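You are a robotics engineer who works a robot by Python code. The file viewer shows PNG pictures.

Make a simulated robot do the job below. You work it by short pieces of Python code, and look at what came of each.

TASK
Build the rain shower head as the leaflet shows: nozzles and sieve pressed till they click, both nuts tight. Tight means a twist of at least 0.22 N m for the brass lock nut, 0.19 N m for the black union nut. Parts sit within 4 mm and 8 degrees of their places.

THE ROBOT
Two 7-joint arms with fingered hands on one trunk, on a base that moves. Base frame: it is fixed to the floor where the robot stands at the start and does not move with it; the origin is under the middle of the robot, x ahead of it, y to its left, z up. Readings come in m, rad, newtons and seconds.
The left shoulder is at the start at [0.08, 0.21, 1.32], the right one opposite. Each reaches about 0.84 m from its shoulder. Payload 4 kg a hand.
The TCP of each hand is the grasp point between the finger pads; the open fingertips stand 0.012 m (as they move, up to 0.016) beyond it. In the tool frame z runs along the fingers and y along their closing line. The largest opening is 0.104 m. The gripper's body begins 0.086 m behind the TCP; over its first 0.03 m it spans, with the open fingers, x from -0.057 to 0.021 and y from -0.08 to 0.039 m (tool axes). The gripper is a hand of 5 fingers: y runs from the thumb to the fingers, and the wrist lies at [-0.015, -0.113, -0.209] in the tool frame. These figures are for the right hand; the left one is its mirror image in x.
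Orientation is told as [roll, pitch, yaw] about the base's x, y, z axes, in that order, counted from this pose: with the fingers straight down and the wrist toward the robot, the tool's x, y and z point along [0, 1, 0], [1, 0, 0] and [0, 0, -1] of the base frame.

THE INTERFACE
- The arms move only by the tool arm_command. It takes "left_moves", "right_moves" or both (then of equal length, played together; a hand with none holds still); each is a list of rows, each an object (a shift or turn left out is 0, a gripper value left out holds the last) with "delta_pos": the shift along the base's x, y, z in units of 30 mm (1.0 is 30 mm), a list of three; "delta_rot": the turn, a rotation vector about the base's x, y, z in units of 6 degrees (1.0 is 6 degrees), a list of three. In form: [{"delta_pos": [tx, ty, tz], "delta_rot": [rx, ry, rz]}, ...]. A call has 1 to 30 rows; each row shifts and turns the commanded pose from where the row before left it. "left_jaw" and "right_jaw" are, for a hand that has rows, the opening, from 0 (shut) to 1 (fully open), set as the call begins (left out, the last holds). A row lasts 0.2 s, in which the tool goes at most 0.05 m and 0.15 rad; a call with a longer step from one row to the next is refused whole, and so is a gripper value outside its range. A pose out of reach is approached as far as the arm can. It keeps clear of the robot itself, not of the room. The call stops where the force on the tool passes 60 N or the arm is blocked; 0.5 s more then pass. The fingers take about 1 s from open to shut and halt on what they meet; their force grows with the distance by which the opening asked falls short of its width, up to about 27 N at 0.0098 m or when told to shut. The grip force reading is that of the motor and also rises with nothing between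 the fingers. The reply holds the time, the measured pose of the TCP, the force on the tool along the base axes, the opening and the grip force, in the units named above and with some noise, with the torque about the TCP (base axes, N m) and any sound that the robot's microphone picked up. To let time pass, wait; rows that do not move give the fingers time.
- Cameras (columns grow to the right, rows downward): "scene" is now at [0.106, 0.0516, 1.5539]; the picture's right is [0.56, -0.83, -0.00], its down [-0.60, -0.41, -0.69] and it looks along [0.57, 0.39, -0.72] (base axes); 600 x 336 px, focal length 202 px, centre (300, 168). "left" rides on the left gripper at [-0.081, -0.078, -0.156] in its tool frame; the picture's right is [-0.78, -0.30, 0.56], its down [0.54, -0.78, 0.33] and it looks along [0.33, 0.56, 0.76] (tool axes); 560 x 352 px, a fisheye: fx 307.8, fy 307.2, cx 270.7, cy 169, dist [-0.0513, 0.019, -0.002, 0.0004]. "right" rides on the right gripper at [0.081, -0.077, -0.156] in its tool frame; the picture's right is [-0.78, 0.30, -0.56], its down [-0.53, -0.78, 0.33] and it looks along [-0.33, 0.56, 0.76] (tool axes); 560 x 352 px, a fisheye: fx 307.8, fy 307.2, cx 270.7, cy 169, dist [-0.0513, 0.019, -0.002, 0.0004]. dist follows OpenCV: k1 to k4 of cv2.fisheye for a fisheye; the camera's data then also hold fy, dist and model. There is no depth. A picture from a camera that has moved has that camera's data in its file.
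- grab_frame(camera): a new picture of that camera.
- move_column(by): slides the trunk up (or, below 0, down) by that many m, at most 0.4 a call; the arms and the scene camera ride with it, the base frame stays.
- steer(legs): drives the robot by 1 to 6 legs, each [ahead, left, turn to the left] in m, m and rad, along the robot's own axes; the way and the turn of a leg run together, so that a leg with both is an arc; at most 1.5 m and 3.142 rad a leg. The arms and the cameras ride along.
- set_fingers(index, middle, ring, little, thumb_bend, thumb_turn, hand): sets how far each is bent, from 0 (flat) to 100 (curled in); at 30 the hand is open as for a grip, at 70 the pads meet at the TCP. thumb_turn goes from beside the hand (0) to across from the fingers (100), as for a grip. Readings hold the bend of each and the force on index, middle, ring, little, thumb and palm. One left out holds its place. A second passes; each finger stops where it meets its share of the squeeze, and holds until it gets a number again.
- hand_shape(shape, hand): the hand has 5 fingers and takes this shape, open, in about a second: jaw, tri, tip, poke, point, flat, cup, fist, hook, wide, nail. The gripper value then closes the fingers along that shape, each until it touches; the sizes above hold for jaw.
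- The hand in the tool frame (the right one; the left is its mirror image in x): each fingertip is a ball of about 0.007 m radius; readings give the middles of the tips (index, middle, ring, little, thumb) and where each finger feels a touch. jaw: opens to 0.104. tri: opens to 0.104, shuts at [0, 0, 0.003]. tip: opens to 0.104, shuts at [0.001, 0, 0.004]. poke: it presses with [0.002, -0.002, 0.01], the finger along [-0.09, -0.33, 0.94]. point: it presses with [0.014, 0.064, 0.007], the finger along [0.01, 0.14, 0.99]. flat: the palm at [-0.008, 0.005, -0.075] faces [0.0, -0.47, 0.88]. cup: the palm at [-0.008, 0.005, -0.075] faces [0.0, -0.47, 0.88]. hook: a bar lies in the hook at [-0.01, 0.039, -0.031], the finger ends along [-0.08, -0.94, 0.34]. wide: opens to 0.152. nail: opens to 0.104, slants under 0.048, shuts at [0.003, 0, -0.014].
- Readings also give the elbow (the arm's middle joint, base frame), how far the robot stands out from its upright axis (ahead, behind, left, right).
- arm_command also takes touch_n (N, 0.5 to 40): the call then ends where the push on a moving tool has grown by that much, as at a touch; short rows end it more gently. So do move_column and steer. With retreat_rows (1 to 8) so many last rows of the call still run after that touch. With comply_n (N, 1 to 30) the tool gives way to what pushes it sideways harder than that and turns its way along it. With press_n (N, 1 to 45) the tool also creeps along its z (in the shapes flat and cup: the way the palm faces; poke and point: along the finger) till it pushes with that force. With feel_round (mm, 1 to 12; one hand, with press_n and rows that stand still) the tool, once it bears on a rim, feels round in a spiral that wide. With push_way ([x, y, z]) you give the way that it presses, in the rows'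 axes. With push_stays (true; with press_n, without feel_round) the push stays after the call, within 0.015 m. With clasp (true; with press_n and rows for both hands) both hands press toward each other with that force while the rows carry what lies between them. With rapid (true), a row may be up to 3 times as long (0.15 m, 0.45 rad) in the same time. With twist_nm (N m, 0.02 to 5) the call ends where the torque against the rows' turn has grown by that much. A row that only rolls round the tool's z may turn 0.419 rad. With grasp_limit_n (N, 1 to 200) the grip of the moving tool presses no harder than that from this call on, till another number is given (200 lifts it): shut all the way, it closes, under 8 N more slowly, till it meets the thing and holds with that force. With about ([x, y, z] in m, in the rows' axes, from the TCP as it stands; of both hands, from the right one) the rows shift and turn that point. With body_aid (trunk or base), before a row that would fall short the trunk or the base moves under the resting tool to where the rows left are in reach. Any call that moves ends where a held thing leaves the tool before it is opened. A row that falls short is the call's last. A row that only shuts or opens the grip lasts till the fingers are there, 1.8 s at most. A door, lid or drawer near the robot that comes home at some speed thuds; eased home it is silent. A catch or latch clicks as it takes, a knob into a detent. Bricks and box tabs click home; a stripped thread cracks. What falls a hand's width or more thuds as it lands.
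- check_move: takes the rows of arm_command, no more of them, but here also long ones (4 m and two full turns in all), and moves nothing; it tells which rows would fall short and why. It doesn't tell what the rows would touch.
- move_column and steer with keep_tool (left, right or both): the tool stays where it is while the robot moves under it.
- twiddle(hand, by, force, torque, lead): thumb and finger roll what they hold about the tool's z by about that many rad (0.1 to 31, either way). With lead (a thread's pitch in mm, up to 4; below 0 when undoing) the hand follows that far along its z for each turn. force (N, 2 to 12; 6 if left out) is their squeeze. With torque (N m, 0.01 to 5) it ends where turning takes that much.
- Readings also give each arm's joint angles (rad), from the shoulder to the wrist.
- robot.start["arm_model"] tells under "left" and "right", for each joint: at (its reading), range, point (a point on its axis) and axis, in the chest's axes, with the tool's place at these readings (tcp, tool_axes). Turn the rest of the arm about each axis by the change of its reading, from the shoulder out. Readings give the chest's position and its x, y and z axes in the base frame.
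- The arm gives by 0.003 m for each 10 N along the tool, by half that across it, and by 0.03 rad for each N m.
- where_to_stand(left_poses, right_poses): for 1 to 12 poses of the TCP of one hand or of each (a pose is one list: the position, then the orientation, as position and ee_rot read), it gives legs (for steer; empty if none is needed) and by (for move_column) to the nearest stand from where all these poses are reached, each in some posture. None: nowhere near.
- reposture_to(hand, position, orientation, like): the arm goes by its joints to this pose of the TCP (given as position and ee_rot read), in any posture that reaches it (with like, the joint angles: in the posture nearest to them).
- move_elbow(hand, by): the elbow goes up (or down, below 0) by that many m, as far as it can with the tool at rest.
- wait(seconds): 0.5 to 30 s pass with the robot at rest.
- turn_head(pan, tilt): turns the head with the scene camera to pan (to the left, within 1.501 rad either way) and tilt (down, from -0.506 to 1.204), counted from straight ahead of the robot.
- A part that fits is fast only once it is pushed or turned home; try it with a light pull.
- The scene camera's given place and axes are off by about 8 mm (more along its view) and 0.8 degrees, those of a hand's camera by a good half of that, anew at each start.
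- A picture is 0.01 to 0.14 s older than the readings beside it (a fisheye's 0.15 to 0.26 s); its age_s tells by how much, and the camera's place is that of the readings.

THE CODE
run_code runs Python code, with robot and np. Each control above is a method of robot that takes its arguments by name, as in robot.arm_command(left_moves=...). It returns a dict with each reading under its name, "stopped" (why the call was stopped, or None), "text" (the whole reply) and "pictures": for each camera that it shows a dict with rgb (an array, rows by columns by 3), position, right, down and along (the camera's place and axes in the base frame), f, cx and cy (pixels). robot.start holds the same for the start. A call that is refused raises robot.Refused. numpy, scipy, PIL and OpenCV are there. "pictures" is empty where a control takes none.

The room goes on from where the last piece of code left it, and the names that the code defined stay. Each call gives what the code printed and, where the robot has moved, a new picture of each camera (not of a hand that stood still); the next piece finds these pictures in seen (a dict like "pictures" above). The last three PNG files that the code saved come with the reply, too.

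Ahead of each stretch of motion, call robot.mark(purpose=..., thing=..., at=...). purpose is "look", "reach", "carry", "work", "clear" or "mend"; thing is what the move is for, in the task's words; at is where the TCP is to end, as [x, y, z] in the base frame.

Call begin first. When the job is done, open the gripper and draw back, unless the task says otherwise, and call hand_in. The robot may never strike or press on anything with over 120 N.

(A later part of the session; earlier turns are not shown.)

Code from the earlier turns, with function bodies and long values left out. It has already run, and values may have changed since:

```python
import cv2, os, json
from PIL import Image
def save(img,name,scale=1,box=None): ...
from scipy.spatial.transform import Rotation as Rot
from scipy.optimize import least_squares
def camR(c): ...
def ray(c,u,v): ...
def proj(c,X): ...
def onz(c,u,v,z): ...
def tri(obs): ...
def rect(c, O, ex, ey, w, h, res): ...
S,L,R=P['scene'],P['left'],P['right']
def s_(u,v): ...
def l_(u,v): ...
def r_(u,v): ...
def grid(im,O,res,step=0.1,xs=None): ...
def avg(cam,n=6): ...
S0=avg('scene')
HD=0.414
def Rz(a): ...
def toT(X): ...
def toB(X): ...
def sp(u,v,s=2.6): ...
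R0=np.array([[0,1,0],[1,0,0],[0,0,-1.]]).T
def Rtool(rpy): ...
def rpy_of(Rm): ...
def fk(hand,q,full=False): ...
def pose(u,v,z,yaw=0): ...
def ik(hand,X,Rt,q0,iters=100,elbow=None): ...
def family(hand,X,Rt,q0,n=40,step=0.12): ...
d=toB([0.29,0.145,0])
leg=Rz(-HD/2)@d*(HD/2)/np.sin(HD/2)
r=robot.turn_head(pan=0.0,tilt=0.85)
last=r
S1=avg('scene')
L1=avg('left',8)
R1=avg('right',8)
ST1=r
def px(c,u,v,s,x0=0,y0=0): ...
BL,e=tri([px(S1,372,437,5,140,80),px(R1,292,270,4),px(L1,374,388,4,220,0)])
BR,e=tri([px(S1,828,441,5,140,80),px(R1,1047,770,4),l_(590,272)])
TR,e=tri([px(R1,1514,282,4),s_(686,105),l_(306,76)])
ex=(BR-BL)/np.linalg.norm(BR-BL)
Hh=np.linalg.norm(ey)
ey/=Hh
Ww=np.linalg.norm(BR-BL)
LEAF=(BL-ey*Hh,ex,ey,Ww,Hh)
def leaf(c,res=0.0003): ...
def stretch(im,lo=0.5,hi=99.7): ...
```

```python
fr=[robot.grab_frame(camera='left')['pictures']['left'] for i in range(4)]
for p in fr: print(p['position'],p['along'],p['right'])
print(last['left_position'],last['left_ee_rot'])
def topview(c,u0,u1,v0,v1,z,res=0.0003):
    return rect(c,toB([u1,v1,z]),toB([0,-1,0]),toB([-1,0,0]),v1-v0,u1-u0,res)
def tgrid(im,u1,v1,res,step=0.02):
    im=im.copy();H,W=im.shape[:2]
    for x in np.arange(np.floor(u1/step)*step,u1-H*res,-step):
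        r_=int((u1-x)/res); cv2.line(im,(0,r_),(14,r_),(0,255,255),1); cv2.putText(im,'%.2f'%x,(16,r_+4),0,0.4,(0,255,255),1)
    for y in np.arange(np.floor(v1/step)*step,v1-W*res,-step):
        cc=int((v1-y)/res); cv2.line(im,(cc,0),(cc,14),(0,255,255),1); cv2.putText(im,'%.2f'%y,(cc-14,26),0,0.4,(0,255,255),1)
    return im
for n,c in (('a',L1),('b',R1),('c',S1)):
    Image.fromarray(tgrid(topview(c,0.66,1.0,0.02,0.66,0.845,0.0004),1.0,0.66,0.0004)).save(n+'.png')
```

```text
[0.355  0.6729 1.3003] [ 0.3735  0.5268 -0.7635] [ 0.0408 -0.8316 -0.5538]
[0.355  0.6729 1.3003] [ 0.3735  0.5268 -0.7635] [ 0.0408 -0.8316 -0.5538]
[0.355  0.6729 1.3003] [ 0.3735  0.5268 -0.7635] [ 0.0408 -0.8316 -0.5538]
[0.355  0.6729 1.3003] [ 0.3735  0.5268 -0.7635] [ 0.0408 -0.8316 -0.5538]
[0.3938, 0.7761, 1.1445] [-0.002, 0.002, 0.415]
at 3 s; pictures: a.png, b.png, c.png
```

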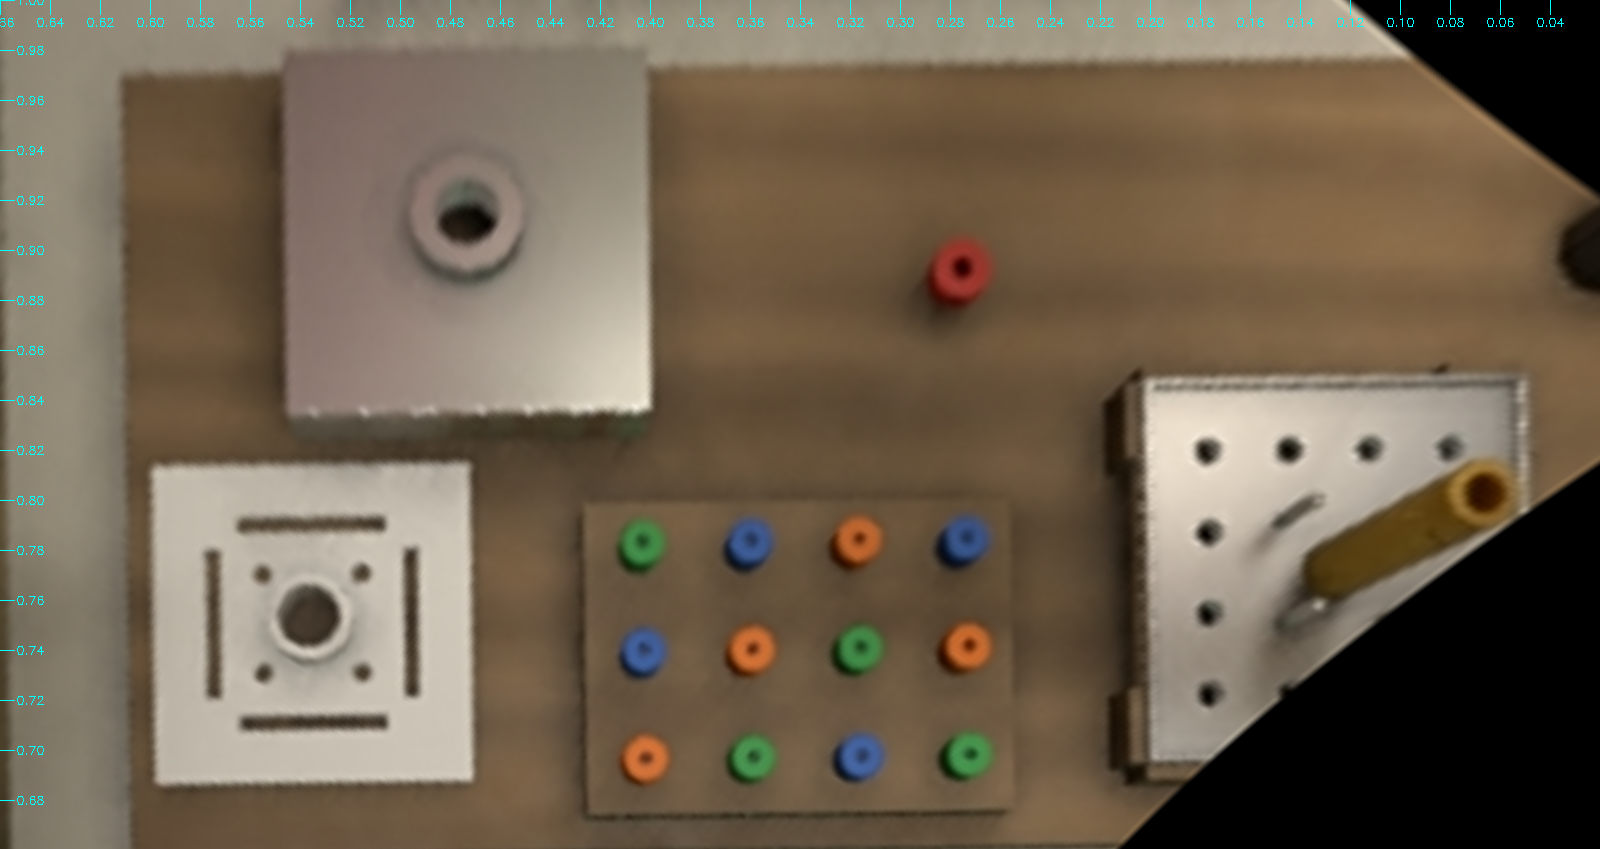

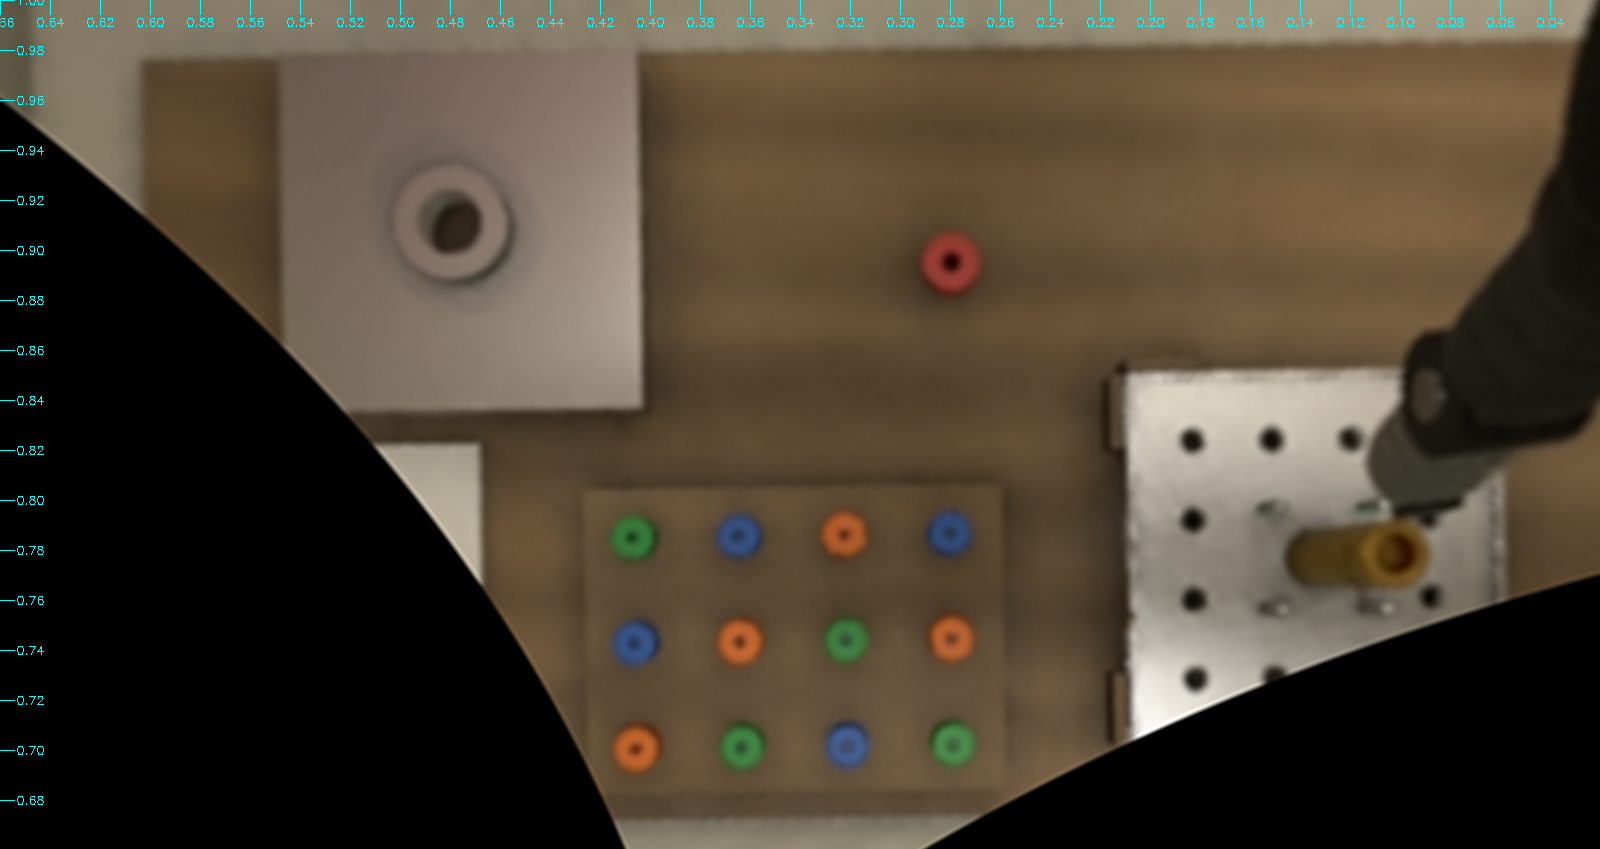

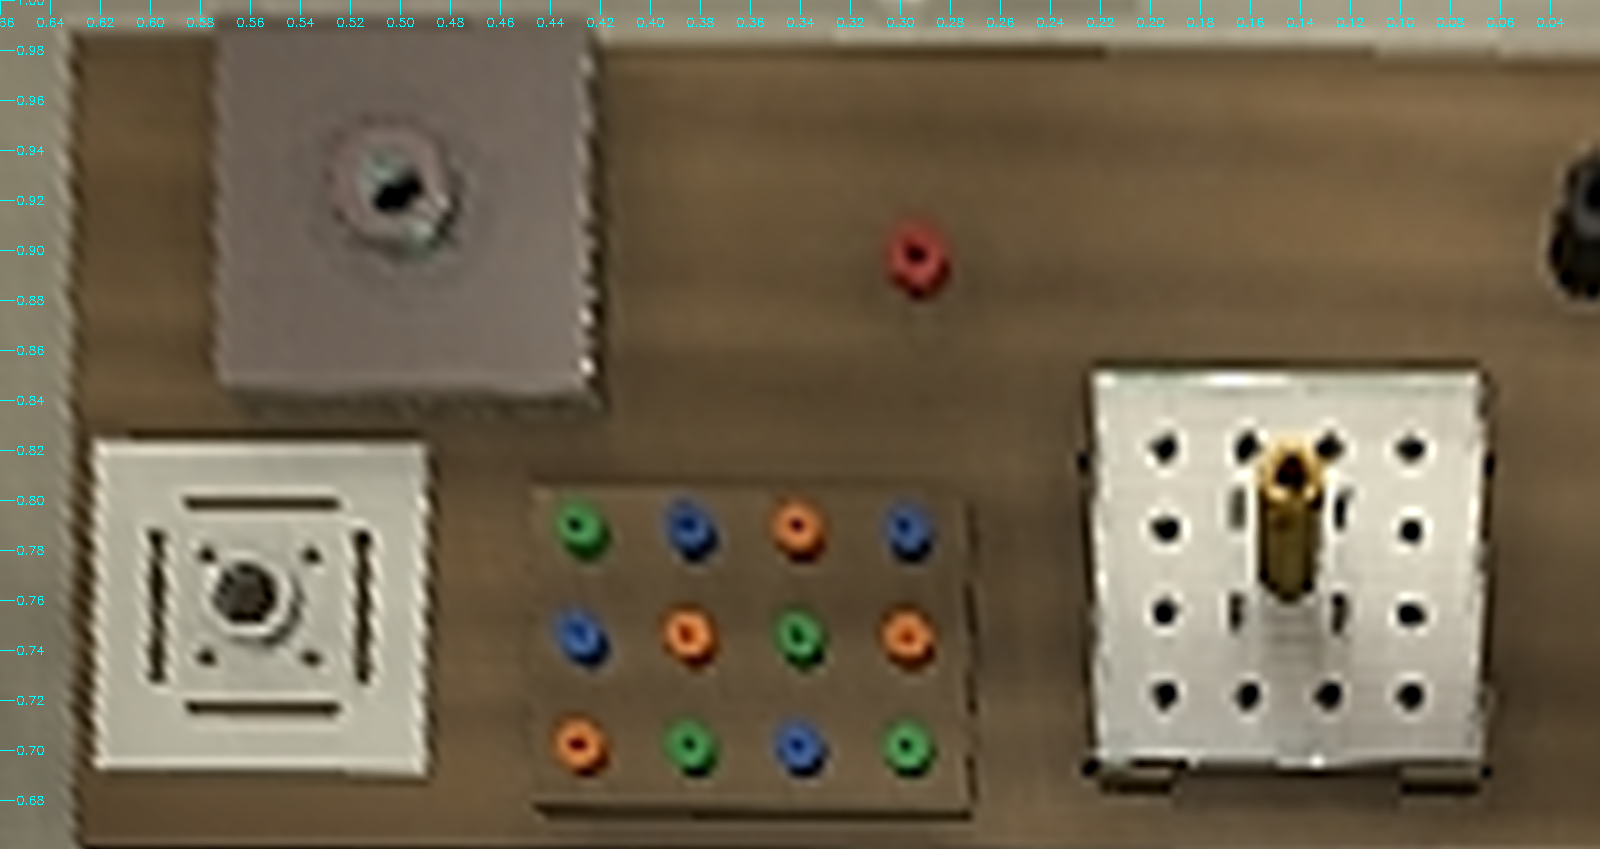

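```python
state={'r':last}
def cur(h):
    r=state['r']; return toT(r[h+'_position']), Rz(-HD)@Rtool(r[h+'_ee_rot'])
def RT(yaw=0,roll=0,pitch=0):
    # tool orientation in the table frame: lean about the hand's own heading axes, then yaw (degrees)
    return Rot.from_euler('xyz',[roll,pitch,yaw],degrees=True).as_matrix()@R0
def rpyT(Rm): return np.degrees(rpy_of(Rm))
from scipy.interpolate import CubicSpline, PchipInterpolator
def plan(p0,Rm0,vias,vmax=0.036,wmax=0.125,n=None,ease=True):
    ps=[np.array(p0,float)]+[np.array(v[0],float) for v in vias]
    Rs=[Rm0]
    for v in vias: Rs.append(Rs[-1] if v[1] is None else v[1])
    rv=[Rot.from_matrix(r@Rm0.T).as_rotvec() for r in Rs]
    seg=[max(np.linalg.norm(ps[i+1]-ps[i])/vmax,Rot.from_matrix(Rs[i+1]@Rs[i].T).magnitude()/wmax,1e-3) for i in range(len(vias))]
    s=np.r_[0,np.cumsum(seg)]
    f=PchipInterpolator(s,np.hstack([ps,rv])) if len(vias)>1 else (lambda t: np.hstack([ps,rv])[0]+np.outer(t/s[-1],np.diff(np.hstack([ps,rv]),axis=0)[0]))
    N=n or max(1,int(np.ceil(s[-1]+(1.2 if ease and s[-1]>1 else 0))))
    while True:
        w=np.ones(N)
        if ease and N>=3: w[0]=w[-1]=0.45
        if ease and N>=6: w[1]=w[-2]=0.85
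        t=np.r_[0,np.cumsum(w)]/w.sum()*s[-1]; Q=f(t)
        dp=np.diff(Q[:,:3],axis=0); Rr=Rot.from_rotvec(Q[:,3:]); dr=(Rr[1:]*Rr[:-1].inv()).as_rotvec()
        if np.linalg.norm(dp,axis=1).max()<0.048 and np.linalg.norm(dr,axis=1).max()<0.145: break
        N+=1
    return [dict(delta_pos=[float(x) for x in toB(a)/0.03],delta_rot=[float(x) for x in toB(b)/np.radians(6)]) for a,b in zip(dp,dr)]
def row(dp=(0,0,0),dr=(0,0,0)): return dict(delta_pos=[float(x) for x in toB(np.array(dp,float))/0.03],delta_rot=[float(x) for x in toB(np.array(dr,float))/np.radians(6)])
LOG=[]
def show(r,hs=('left','right')):
    extra=[l for l in r['text'].split('\n') if not l.startswith(('left_','right_','clock','trunk travel','robot x','stands out','chest ','head pan'))]
    print('t=%.1f'%r['clock'],'stopped:',r['stopped'],extra)
    for h in hs:
        print(' ',h[0].upper(),toT(r[h+'_position']),rpyT(Rz(-HD)@Rtool(r[h+'_ee_rot'])).round(1),'F',toT(r[h+'_wrist_force']).round(1),'T',toT(r[h+'_torque']).round(2),'w',r[h+'_grip_width'],'g',r[h+'_gripper_force'],'ff',r[h+'_finger forces'],'elb',toT(r[h+'_elbow']).round(2))
def do(name,hs=('left','right'),quiet=False,**kw):
    r=getattr(robot,name)(**kw); state['r']=r; LOG.append((name,{k:v for k,v in r.items() if k!='pictures'}))
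    if not quiet: show(r,hs)
    return r
def mkrows(left=None,right=None,extra=0,**pk):
    rows={h:plan(*cur(h),v,**pk) for h,v in (('left',left),('right',right)) if v}
    N=max(len(x) for x in rows.values())
    while any(len(x)!=N for x in rows.values()):
        pk['n']=N
        rows={h:plan(*cur(h),v,**pk) for h,v in (('left',left),('right',right)) if v}; N=max(len(x) for x in rows.values())
    return {h+'_moves':x+[row()]*extra for h,x in rows.items()}
def go(left=None,right=None,pk={},extra=0,**kw):
    rows=mkrows(left,right,extra,**pk)
    return do('arm_command',hs=[k[:-6] for k in rows],**rows,**kw)
def chk(left=None,right=None):
    print(robot.check_move(**mkrows(left,right))['text'])
def mark(purpose,thing,at): robot.mark(purpose=purpose,thing=thing,at=[float(x) for x in toB(at)])
for i in range(2):
    r=do('wait',seconds=0.5); print(r['robot x, y, heading'],r['chest position'])
    p=robot.grab_frame(camera='left')['pictures']['left']; print(p['position'],p['along'],(p['position']-r['left_position'])@Rtool(r['left_ee_rot']))
```

```text
t=3.9 stopped: None []
  L [0.6727 0.552  1.1446] [-0.1  0.1  0.1] F [-0.4  0.1 -0.2] T [-0.01  0.01  0.01] w 0.1035 g 0.1 ff [0.0, 0.1, 0.0, 0.0, 0.0, 0.0] elb [0.38 0.57 1.11]
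  R [0.8422 0.2296 1.1204] [-0.1  0.1 -0.1] F [-0.3  0.5 -0.8] T [-0.01 -0.04  0.03] w 0.1038 g 0.1 ff [0.0, 0.0, 0.0, 0.0, 0.1, 0.0] elb [ 0.65 -0.06  1.42]
[0.2061, 0.249, 0.421] [0.2078, 0.2488, 1.3187]
[0.355  0.6727 1.3003] [ 0.3735  0.5269 -0.7634] [-0.0792 -0.0775 -0.1554]
t=4.4 stopped: None []
  L [0.6726 0.5518 1.1447] [-0.1  0.1  0.1] F [ 0.3  1.  -0.4] T [0.02 0.   0.  ] w 0.1035 g 0.1 ff [0.1, 0.0, 0.0, 0.0, 0.0, 0.0] elb [0.38 0.57 1.11]
  R [0.8421 0.2294 1.1204] [-0.1  0.1 -0.1] F [0.5 0.4 0.6] T [0.05 0.01 0.02] w 0.1038 g 0.0 ff [0.0, 0.1, 0.0, 0.1, 0.0, 0.0] elb [ 0.65 -0.06  1.42]
[0.2061, 0.249, 0.421] [0.2078, 0.2486, 1.3187]
[0.355  0.6725 1.3004] [ 0.3735  0.527  -0.7633] [-0.0792 -0.0775 -0.1554]
at 4 s; pictures: scene
```

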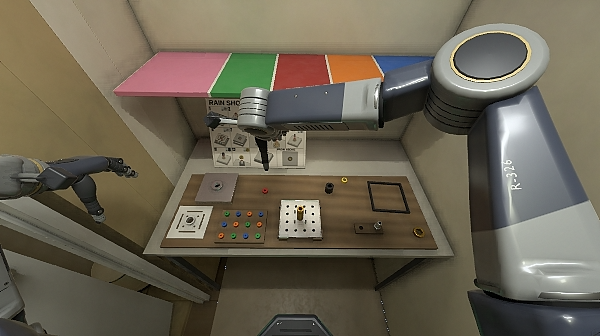

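```python
VIEWS={'L0':L,'R0':R,'S0':S0,'L1':L1,'R1':R1,'S1':S1}
def snap(name,cam,n=4):
    c=avg(cam,n); c['cam']=cam; c['r']={k:v for k,v in state['r'].items() if k!='pictures'}; VIEWS[name]=c; return c
for k,c in VIEWS.items():
    c['cam']={'L':'left','R':'right','S':'scene'}[k[0]]; c['r']={a:b for a,b in (robot.start if k[1]=='0' else ST1).items() if a!='pictures'}
mark('reach','orange nozzle',[0.700,0.403,0.85])
r=do('move_column',by=-0.07)
r=do('hand_shape',shape='tip',hand='left',hs=['left']); print(r['left_fingertips'],r['left_bend'])
snap('L2','left');snap('R2','right')
chk(left=[([0.700,0.403,0.92],RT(0))],right=[([0.76,-0.04,0.98],RT(50))])
```

```text
t=5.8 stopped: None []
  L [0.6713 0.5523 1.0755] [-0.1  0.1 -0. ] F [ 0.2  1.1 -0.4] T [ 0.01 -0.    0.01] w 0.1035 g 0.1 ff [0.0, 0.1, 0.1, 0.0, 0.1, 0.0] elb [0.38 0.57 1.04]
  R [0.8424 0.2304 1.0514] [-0.1  0.1 -0.2] F [0.1 0.8 0.5] T [ 0.02 -0.01  0.01] w 0.1038 g 0.0 ff [0.0, 0.0, 0.1, 0.0, 0.0, 0.0] elb [ 0.65 -0.06  1.35]
t=6.7 stopped: None []
  L [0.6713 0.5523 1.0751] [ 0.   0.  -0.1] F [-0.2 -1.4  0.1] T [ 0.    0.   -0.02] w 0.0985 g 0.0 ff [0.0, 0.0, 0.0, 0.0, 0.0, 0.0] elb [0.38 0.57 1.04]
[[-0.0011, 0.0582, 0.0027], [0.009, -0.0032, -0.0464], [0.0248, -0.007, -0.0521], [0.0368, -0.0085, -0.0565], [-0.0008, -0.0589, 0.0021]] [31.0, 92.0, 94.0, 93.0, 30.0, 97.0]
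every row is in reach
left fingertips at the last pose, as now bent (base frame): [[0.532, 0.673, 0.919], [0.472, 0.658, 0.967], [0.462, 0.671, 0.974], [0.456, 0.681, 0.978], [0.425, 0.627, 0.919]]
right fingertips at the last pose, as now bent (base frame): [[0.723, 0.327, 0.977], [0.739, 0.323, 0.976], [0.756, 0.318, 0.98], [0.769, 0.312, 0.999], [0.696, 0.213, 0.977]]
at 7 s; pictures: scene, right, left
```

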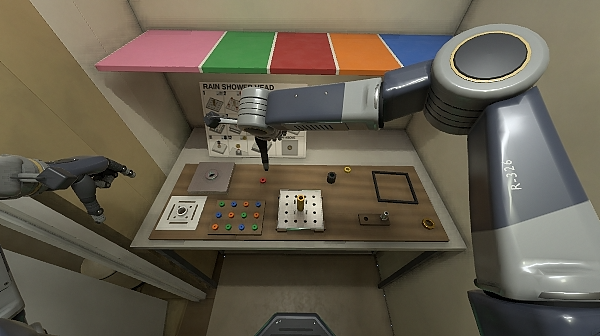

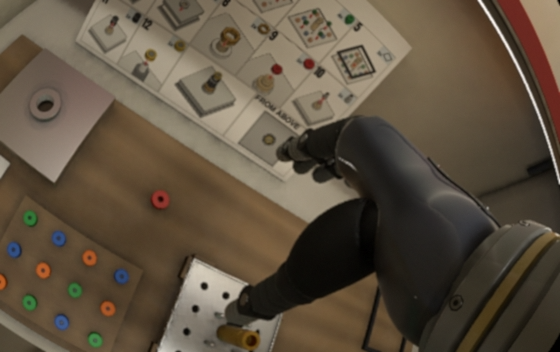

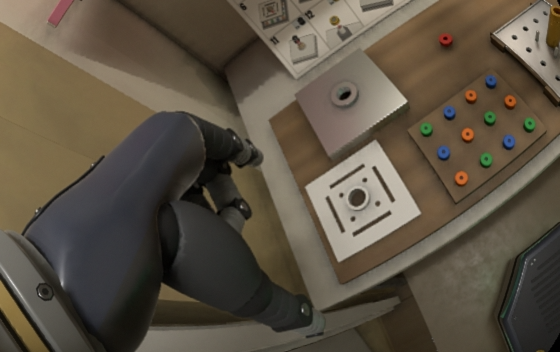

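```python
r=go(left=[([0.700,0.403,0.92],RT(0))],right=[([0.76,-0.04,0.98],RT(50))],left_jaw=0.31)
print(r['left_fingertips'],r['left_bend'],r['left_joint angles'],r['right_joint angles'])
snap('L3','left');snap('R3','right');snap('S3','scene')
for k,c in VIEWS.items():
    if c['cam']!='scene':
        h=c['cam'];Rm=Rtool(c['r'][h+'_ee_rot']);print(k,(c['position']-c['r'][h+'_position'])@Rm, np.degrees(Rot.from_matrix(Rm.T@camR(c)).as_rotvec()))
save(VIEWS['L3']['rgb'],'a.png',2.8);save(VIEWS['R3']['rgb'],'b.png',2.8)
```

```text
t=10.0 stopped: None ["left joints allow a turn about the tool's z of: [3.84, -1.047]", "right joints allow a turn about the tool's z of: [0.175, -2.793]"]
  L [0.6996 0.4029 0.9205] [ 0.   0.  -0.1] F [1.  0.5 0. ] T [ 0.01 -0.01  0.  ] w 0.0332 g 0.0 ff [0.1, 0.1, 0.0, 0.0, 0.1, 0.0] elb [0.35 0.38 0.95]
  R [ 0.7616 -0.0415  0.9789] [ 0.   0.  49.8] F [-0.2 -0.5  0.3] T [-0.02  0.01 -0.02] w 0.1035 g 0.0 ff [0.0, 0.0, 0.0, 0.0, 0.0, 0.0] elb [ 0.49 -0.34  1.27]
[[-0.0004, 0.0236, 0.0039], [0.009, -0.0032, -0.0469], [0.025, -0.0066, -0.0542], [0.0358, -0.0089, -0.0623], [-0.0002, -0.0237, 0.0025]] [57.0, 93.0, 95.0, 96.0, 57.0, 100.0] [1.574, 0.11, -1.34, 2.128, 0.229, -1.51, -0.138] [1.082, 1.616, -1.834, 1.794, 1.716, -0.67, -0.255]
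L0 [-0.0793 -0.0793 -0.1543] [ -38.5789  -38.6747 -143.6197]
R0 [ 0.0823 -0.0781 -0.1546] [-38.4763  38.3373 143.6653]
L1 [-0.0791 -0.0774 -0.1555] [ -38.5159  -38.4869 -143.6089]
R1 [ 0.0835 -0.0774 -0.1544] [-38.509   38.6389 143.5494]
L2 [-0.0811 -0.0768 -0.1556] [ -38.4544  -38.4093 -143.8238]
R2 [ 0.0808 -0.0765 -0.1526] [-38.6656  38.6013 143.518 ]
L3 [-0.0806 -0.0754 -0.1558] [ -38.5588  -38.2484 -143.7513]
R3 [ 0.0813 -0.0775 -0.1549] [-38.5633  38.456  143.5901]
at 10 s; pictures: scene, right, left, a.png, b.png
```

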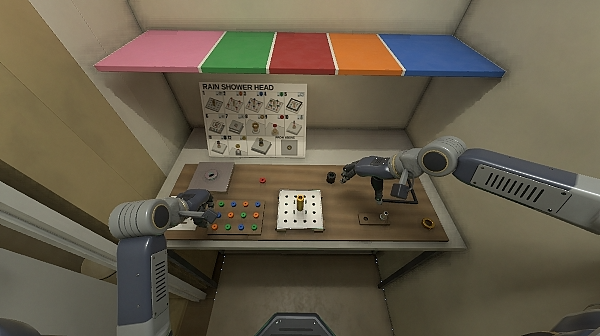

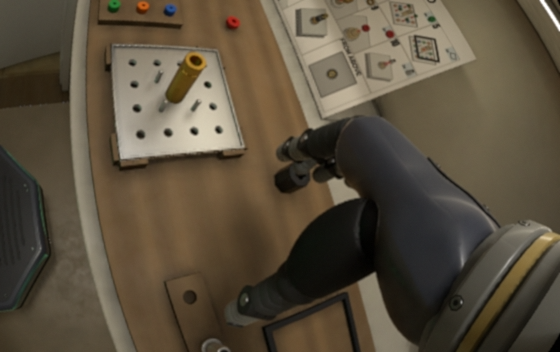

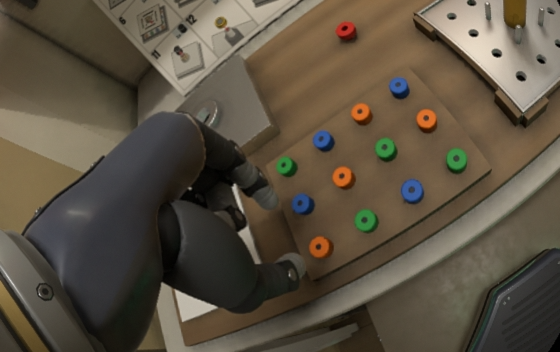

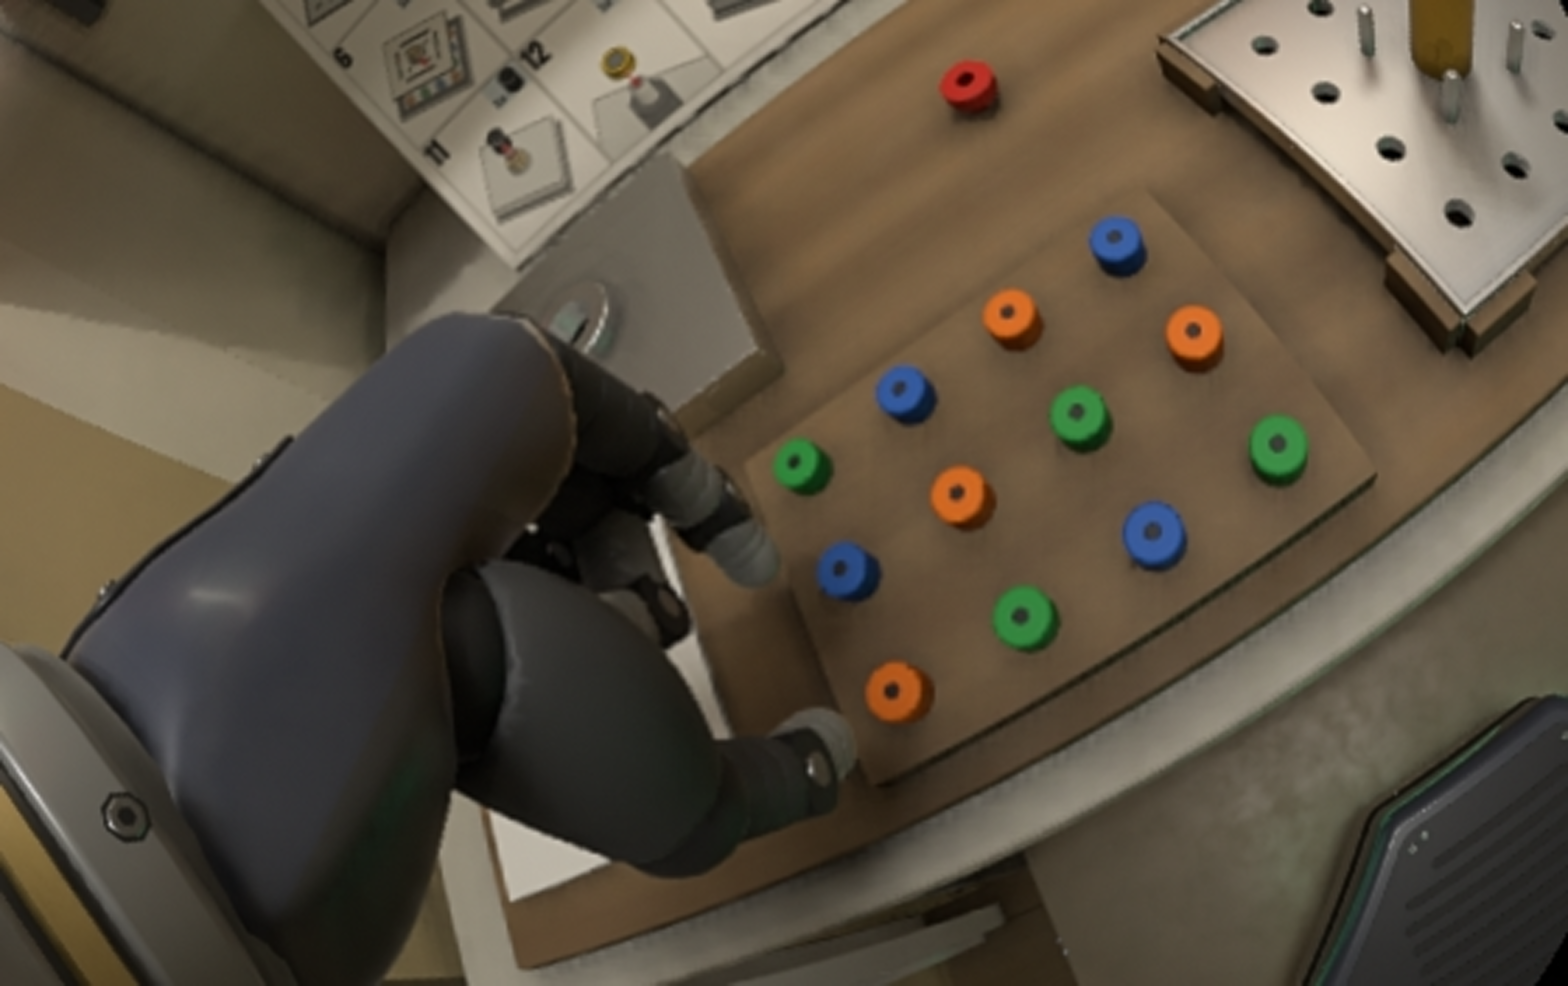

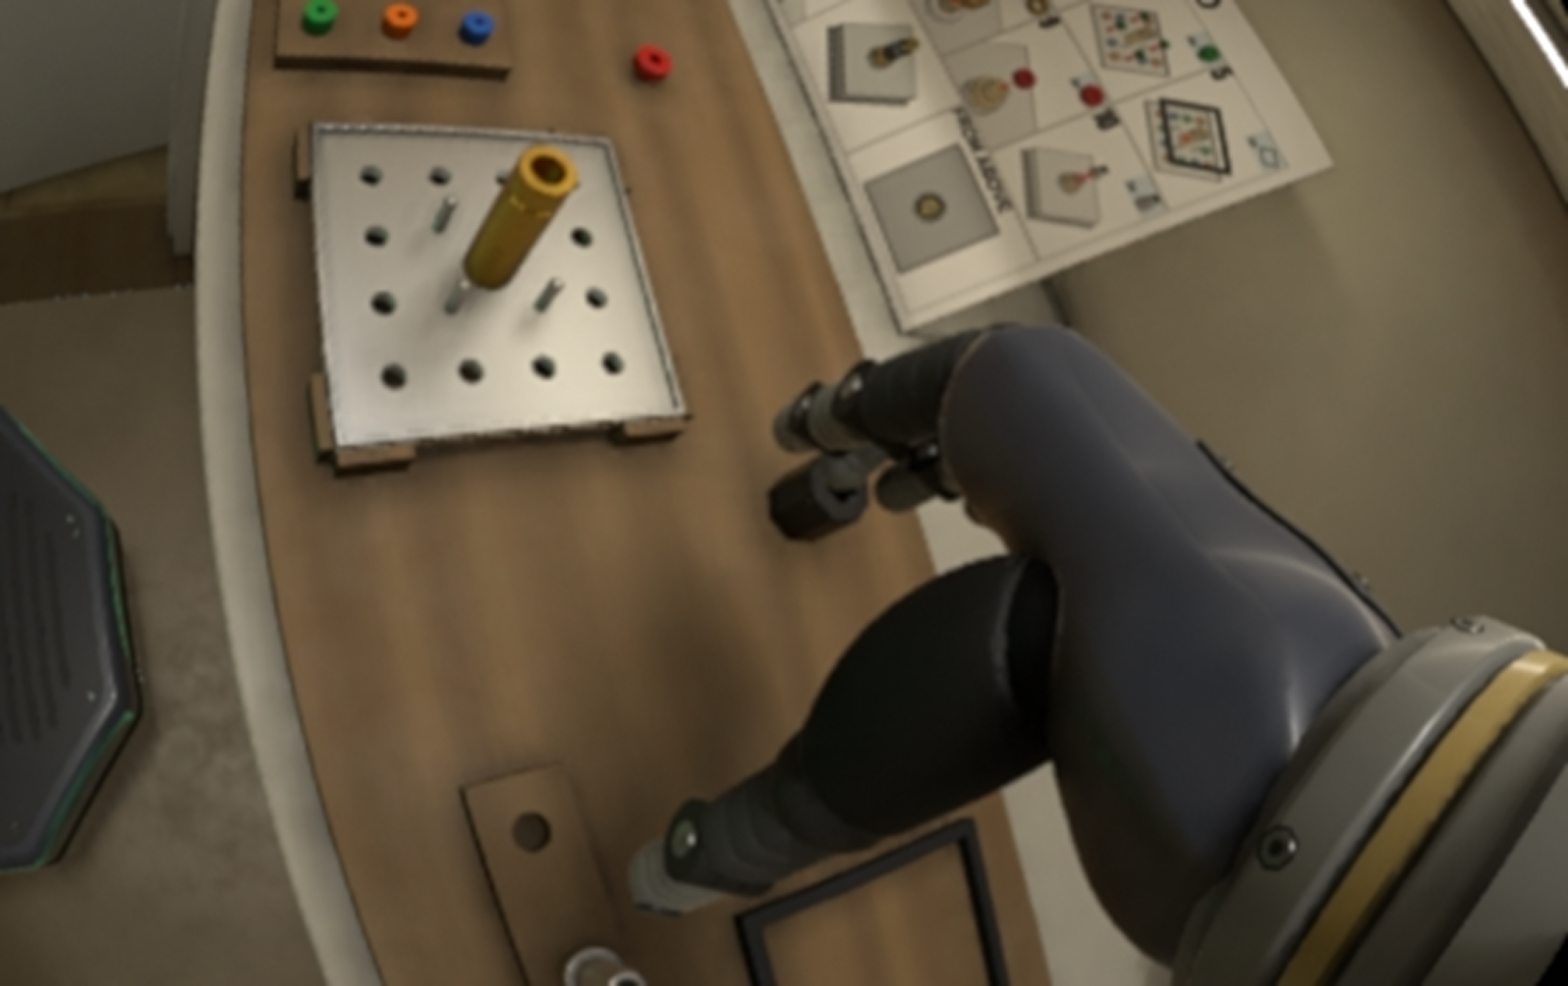

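```python
print(r['stands out'],toT(list(r['robot x, y, heading'][:2])+[0]), toT(r['chest position']))
from scipy import ndimage as ndi
def patch(c,X,half=0.016,res=0.0002):
    X=np.asarray(X); return topview(c,X[0]-half,X[0]+half+1e-9,X[1]-half,X[1]+half+1e-9,X[2],res)
def p2T(X,col,rw,half=0.016,res=0.0002): return np.array([X[0]+half-rw*res,X[1]+half-col*res,X[2]])
def disk(r,res=0.0002):
    n=int(r/res)+2; yy,xx=np.mgrid[-n:n+1,-n:n+1]; return np.clip(r/res-np.hypot(xx,yy)+.5,0,1)
def subpix(s,i,j):
    def q(a,b,c): 
        d=a-2*b+c; return 0 if abs(d)<1e-12 else 0.5*(a-c)/d
    if 0<i<s.shape[0]-1 and 0<j<s.shape[1]-1: return i+q(s[i-1,j],s[i,j],s[i+1,j]),j+q(s[i,j-1],s[i,j],s[i,j+1])
    return i,j
def find_dark(c,X,rad,search=0.008,ring=1.6,chan='max'):
    im=patch(c,X).astype(float); g=im.max(-1)
    a=disk(rad*ring); b=disk(rad); p=(a.shape[0]-b.shape[0])//2; b=np.pad(b,p)
    k=(a-b)/(a-b).sum()-b/b.sum()
    s=cv2.filter2D(g,-1,k); n=s.shape[0]; yy,xx=np.mgrid[:n,:n]
    m=np.hypot(xx-80,yy-80)*0.0002<search
    i,j=np.unravel_index(np.argmax(np.where(m,s,-1e9)),s.shape); sc=s[i,j]; i,j=subpix(s,i,j)
    return p2T(X,j,i),sc,im.astype(np.uint8),(j,i)
def find_noz(c,X,search=0.011):
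    im=patch(c,X,0.024).astype(float); sat=im.max(-1)-im.min(-1)
    hsv=cv2.cvtColor(im.astype(np.uint8),cv2.COLOR_RGB2HSV).astype(float)
    col=np.clip((hsv[...,1]-135)/40,0,1)
    s=cv2.filter2D(col,-1,disk(0.009)); n=s.shape[0]; yy,xx=np.mgrid[:n,:n]
    m=np.hypot(xx-120,yy-120)*0.0002<search
    i,j=np.unravel_index(np.argmax(np.where(m,s,-1e9)),s.shape)
    X2=p2T(X,j,i,0.024)
    return find_dark(c,X2,0.0026,0.0045,1.8)
PT={}
for i in range(3):
    for j in range(4): PT['n%d%d'%(i,j)]=np.array([0.699+0.042*i,0.404-0.042*j,0.845])
for i in range(4):
    for j in range(4):
        if i in(0,3) or j in(0,3): PT['h%d%d'%(i,j)]=np.array([0.726+0.032*i,0.181-0.032*j,0.845])
def detect(name,keys,PT=PT,c=None,search=None):
    c=c or VIEWS[name]; out={};tiles=[]
    for k in keys:
        q=proj(c,toB(PT[k]))
        if not(6<q[0]<553 and 6<q[1]<345): continue
        X,sc,im,(j,i)=find_noz(c,PT[k],search or 0.011) if k[0]=='n' else find_dark(c,PT[k],0.0048,search or 0.009)
        out[k]=(proj(c,toB(X)),sc)
        im=im.copy(); cv2.circle(im,(int(j*8),int(i*8)),(13 if k[0]=='n' else 24)*8,(255,255,0),1,cv2.LINE_AA,3); cv2.putText(im,'%s %s %d'%(name,k,sc),(2,12),0,0.45,(0,255,255),1)
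        tiles.append(cv2.resize(im[:160,:160],(110,110)))
    return out,tiles
def sheet(tiles,name,nc=14):
    t=list(tiles)+[np.zeros_like(tiles[0])]*((-len(tiles))%nc)
    Image.fromarray(np.vstack([np.hstack(t[i:i+nc]) for i in range(0,len(t),nc)])).save(name)
DET={}
for fn,names in (('a.png',['L0','L1','L2','L3']),('b.png',['R0','R1','R2','R3'])):
    T=[]
    for n in names:
        DET[n],t=detect(n,list(PT)); T+=t
    sheet(T,fn)
```

```text
[0.554, 0.27, 0.322, 0.554] [0.2889 0.1451 0.    ] [0.289  0.1422 1.2491]
at 10 s; pictures: a.png, b.png
```

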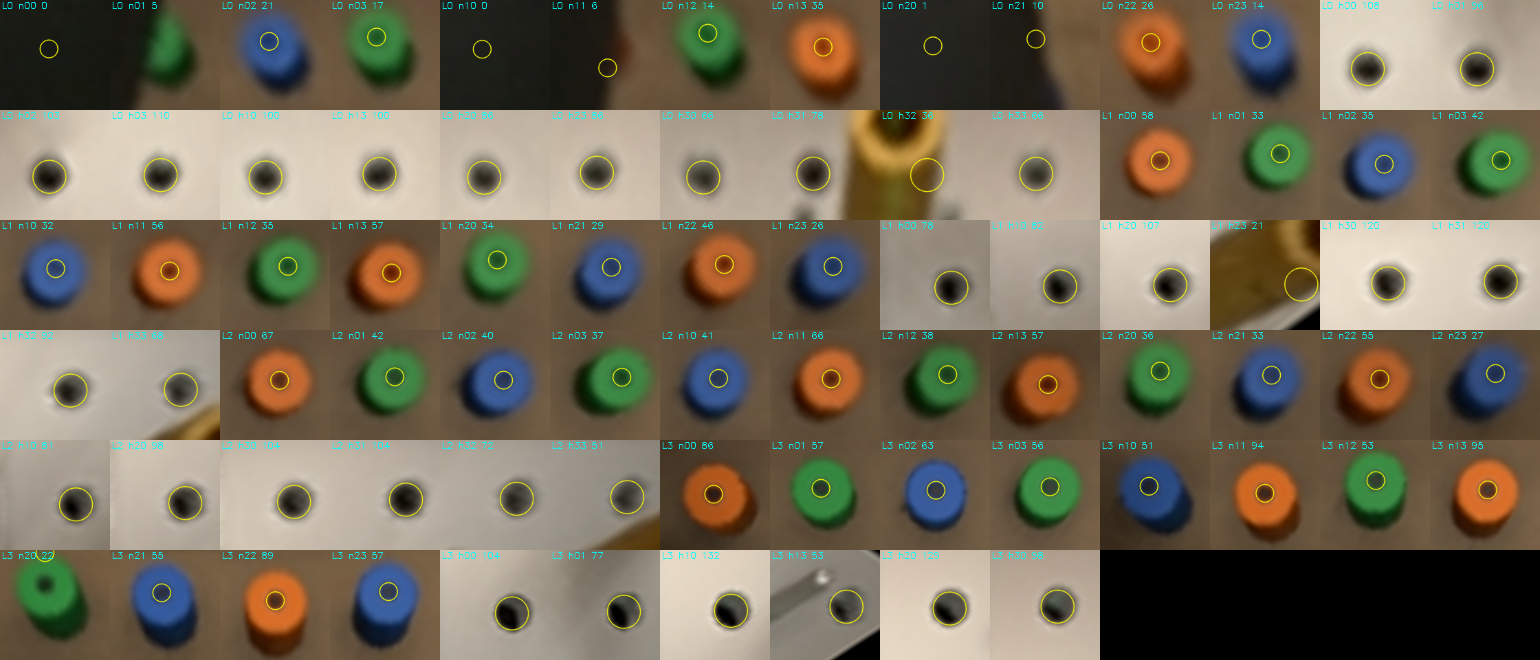

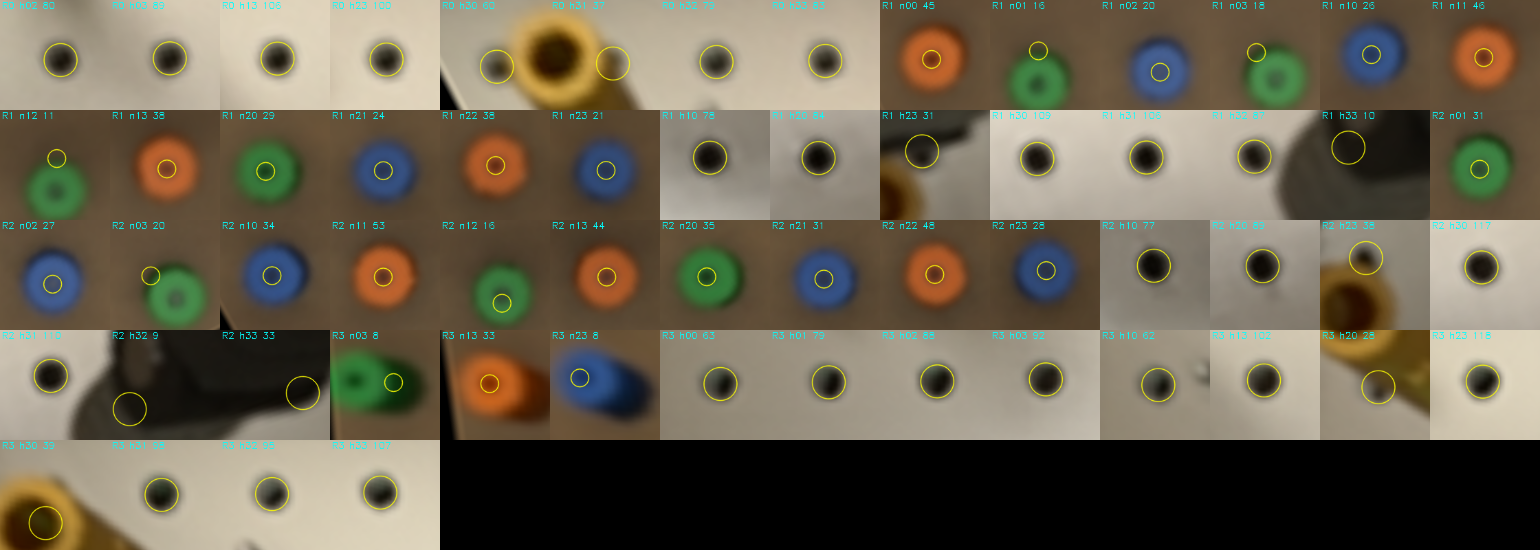

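```python
BAD={'L0':'n00 n01 n10 n11 n20 n21 h32','L1':'h23','L3':'n20','R0':'h30 h31','R1':'n01 n03 n12 h23 h33','R2':'n03 n12 h23 h32 h33','R3':'n03 n23 h20 h30'}
OBS={n:{k:v[0] for k,v in d.items() if k not in BAD.get(n,'').split()} for n,d in DET.items()}
NOM={h:(np.array([s*0.081,-0.0775,-0.156]),Rot.from_rotvec(np.radians([-38.55,s*38.5,s*143.65])).as_matrix()) for h,s in (('left',-1),('right',1))}
def posed(c,m,mode='cam',dv=None):
    if mode=='cam' or c['cam']=='scene': p=np.array(c['position']);Rm=camR(c)
    else:
        h=c['cam'];Rt=Rtool(c['r'][h+'_ee_rot']);p=np.array(c['r'][h+'_position'])+Rt@NOM[h][0];Rm=Rt@NOM[h][1]
    p=p+Rm@m[:3];Rm=Rm@Rot.from_rotvec(m[3:]).as_matrix()
    if dv is not None: p=p+dv[:3];Rm=Rot.from_rotvec(dv[3:]).as_matrix()@Rm
    d=dict(c);d.update(position=p,right=Rm[:,0],down=Rm[:,1],along=Rm[:,2]);return d
def gridpts(g):
    out={}
    for k in PT:
        if k[0] not in 'nh': continue
        i,j=int(k[1]),int(k[2])
        if k[0]=='h': o=Rz(g[3])@np.array([(i-1.5)*g[4],(1.5-j)*g[4],0])+g[:3]
        else: o=Rz(g[8])@np.array([(i-1)*g[9],(1.5-j)*g[9],0])+g[5:8]
        out[k]=o
    return out
def BA(names,mode,sp=0.0005,sr=0.001,verbose=True):
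    def unpack(x): return {'left':x[10:16],'right':x[16:22]},x[22:].reshape(-1,6)
    def res(x,det=False):
        G=gridpts(x[:10]);M,D=unpack(x);o=[];dd={}
        for n,dv in zip(names,D):
            c=posed(VIEWS[n],M[VIEWS[n]['cam']],mode,dv);ks=list(OBS[n])
            e=proj(c,toB(np.array([G[k] for k in ks])))-np.array([OBS[n][k] for k in ks]);dd[n]=e
            o.append((e/np.array([[0.25 if k[0]=='n' else 0.35] for k in ks])).ravel())
        if det: return dd
        o.append((x[10:22].reshape(2,6)/([0.003]*3+[0.006]*3)).ravel());o.append((D/([sp]*3+[sr]*3)).ravel())
        return np.concatenate(o)
    x0=np.r_[.774,.133,.845,0,.032,.741,.341,.845,0,.042,np.zeros(12+6*len(names))]
    s=least_squares(res,x0,x_scale=1e-3,loss='soft_l1');M,D=unpack(s.x)
    if verbose:
        print(mode,'cost',s.cost,'grid',s.x[:10]);print(M)
        for n,dv in zip(names,D): print(n,'rms %.2f'%np.sqrt((res(s.x,True)[n]**2).mean()),(dv*1000).round(1))
    return s.x[:10],M,dict(zip(names,D))
names=list(OBS)
for mode in ('cam','tcp'): out=BA(names,mode)
```

```text
cam cost 14.85526138673534 grid [0.7747 0.1348 0.8432 0.0088 0.032  0.7427 0.3443 0.8517 0.0095 0.042 ]
{'left': array([-0.0003,  0.    ,  0.0096,  0.0039, -0.0001,  0.0025]), 'right': array([ 0.0002, -0.0015, -0.0026, -0.005 , -0.0014,  0.0032])}
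L0 rms 0.09 [ 0.2 -0.1 -0.  -0.3 -0.3 -0.1]
L1 rms 0.08 [ 0.2 -0.1 -0.2 -0.2 -0.   0.1]
L2 rms 0.07 [ 0.   0.6 -0.1  0.8  0.2 -0.1]
L3 rms 0.08 [-0.5 -0.1  0.3 -0.3  0.2  0.1]
R0 rms 0.05 [ 0.  -0.  -0.  -0.1 -0.1 -0. ]
R1 rms 0.06 [ 0.4 -0.3 -0.  -0.4 -0.6 -0.1]
R2 rms 0.06 [-0.6  0.4  0.1  0.5  0.7  0.1]
R3 rms 0.10 [ 0.  -0.  -0.1 -0.1  0.1 -0.1]
tcp cost 15.243549064926643 grid [0.7735 0.1341 0.8452 0.0114 0.032  0.741  0.3433 0.8539 0.0115 0.042 ]
{'left': array([-0.0007, -0.0009,  0.008 , -0.    ,  0.0005,  0.0012]), 'right': array([-0.0001, -0.0002, -0.0026, -0.0019, -0.0029,  0.0012])}
L0 rms 0.10 [ 0.3 -0.1 -0.  -0.3 -0.7 -0. ]
L1 rms 0.08 [-0.4  0.2 -0.2  0.4  0.9 -0.6]
L2 rms 0.06 [ 0.1 -0.2  0.  -0.5 -0.1  0.2]
L3 rms 0.08 [0.  0.1 0.2 0.  0.  0.3]
R0 rms 0.06 [-0.2 -0.  -0.1 -0.1  0.5  0.2]
R1 rms 0.08 [-0.1  0.7  0.5  0.7  0.1 -0.1]
R2 rms 0.07 [ 0.3 -0.4 -0.5 -0.5 -0.4 -0.1]
R3 rms 0.10 [-0.  -0.   0.2  0.1  0.1  0. ]
at 10 s; pictures: none, as the robot has not moved
```

```python
GG,MM,DD=BA(names,'cam',verbose=False); print(GG*1000)
def cal(c,name=None): return posed(c,MM[c['cam']],'cam',DD.get(name))
def circ(X,rad,n=40,Rm=np.eye(3)):
    a=np.linspace(0,2*np.pi,n); return np.asarray(X)+np.c_[np.cos(a),np.sin(a),0*a]@Rm.T*rad
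class Ov:
    def __init__(s,c,box,sc,gain=1):
        s.c=c;s.box=box;s.sc=sc;x0,y0,x1,y1=box
        s.im=cv2.resize(np.clip(c['rgb'][y0:y1,x0:x1]*float(gain),0,255).astype(np.uint8),None,fx=sc,fy=sc,interpolation=cv2.INTER_CUBIC)
    def P(s,XT): return (proj(s.c,toB(XT))-s.box[:2]+.5)*s.sc-.5
    def line(s,XT,col=(0,255,255)): cv2.polylines(s.im,[np.round(s.P(np.array(XT))*16).astype(np.int32)],False,col,1,cv2.LINE_AA,4)
    def dot(s,XT,col=(255,255,0)): cv2.circle(s.im,tuple(np.round(s.P(np.array(XT))*16).astype(int).tolist()),32,col,-1,cv2.LINE_AA,4)
    def ball(s,XT,rad,col=(0,255,0)):
        d=XT-toT(s.c['position']);d/=np.linalg.norm(d);a=np.cross(d,[0,0,1.]);a/=np.linalg.norm(a);s.line(circ(XT,rad,40,np.c_[a,np.cross(d,a),d]),col)
    def tips(s,h=None,idx=(0,4),r=None):
        h=h or s.c['cam'];r=r or s.c['r'];Rt=Rtool(r[h+'_ee_rot'])
        for i in idx: s.ball(toT(np.array(r[h+'_position'])+Rt@np.array(r[h+'_fingertips'][i])),0.007)
    def save(s,n): Image.fromarray(s.im).save(n)
o=Ov(cal(VIEWS['L3'],'L3'),(220,130,400,310),7,1.6);o.tips()
G=gridpts(GG)
for k in ('n00','n10','n01','n11','n20'):
    o.line(circ(G[k],0.009));o.line(circ(G[k]-[0,0,0.008],0.009),(255,0,255))
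o.save('a.png')
o=Ov(cal(VIEWS['R3'],'R3'),(200,110,360,345),5,1.6);o.tips(idx=(0,1,2,4));o.save('b.png')
c=cal(VIEWS['R0'],'R0')
o=Ov(c,(150,0,400,352),3.5,1.3)
for v in (-0.38,-0.40,-0.42):
    o.line([[u,v,0.83] for u in np.linspace(.64,1.25,20)]);o.line([[u,v,0.0] for u in np.linspace(.2,0.9,20)],(255,0,255))
o.save('c.png')
```

```text
[774.7087 134.8282 843.204    8.7684  32.01   742.6992 344.3094 851.6953   9.4783  41.997 ]
at 10 s; pictures: a.png, b.png, c.png
```

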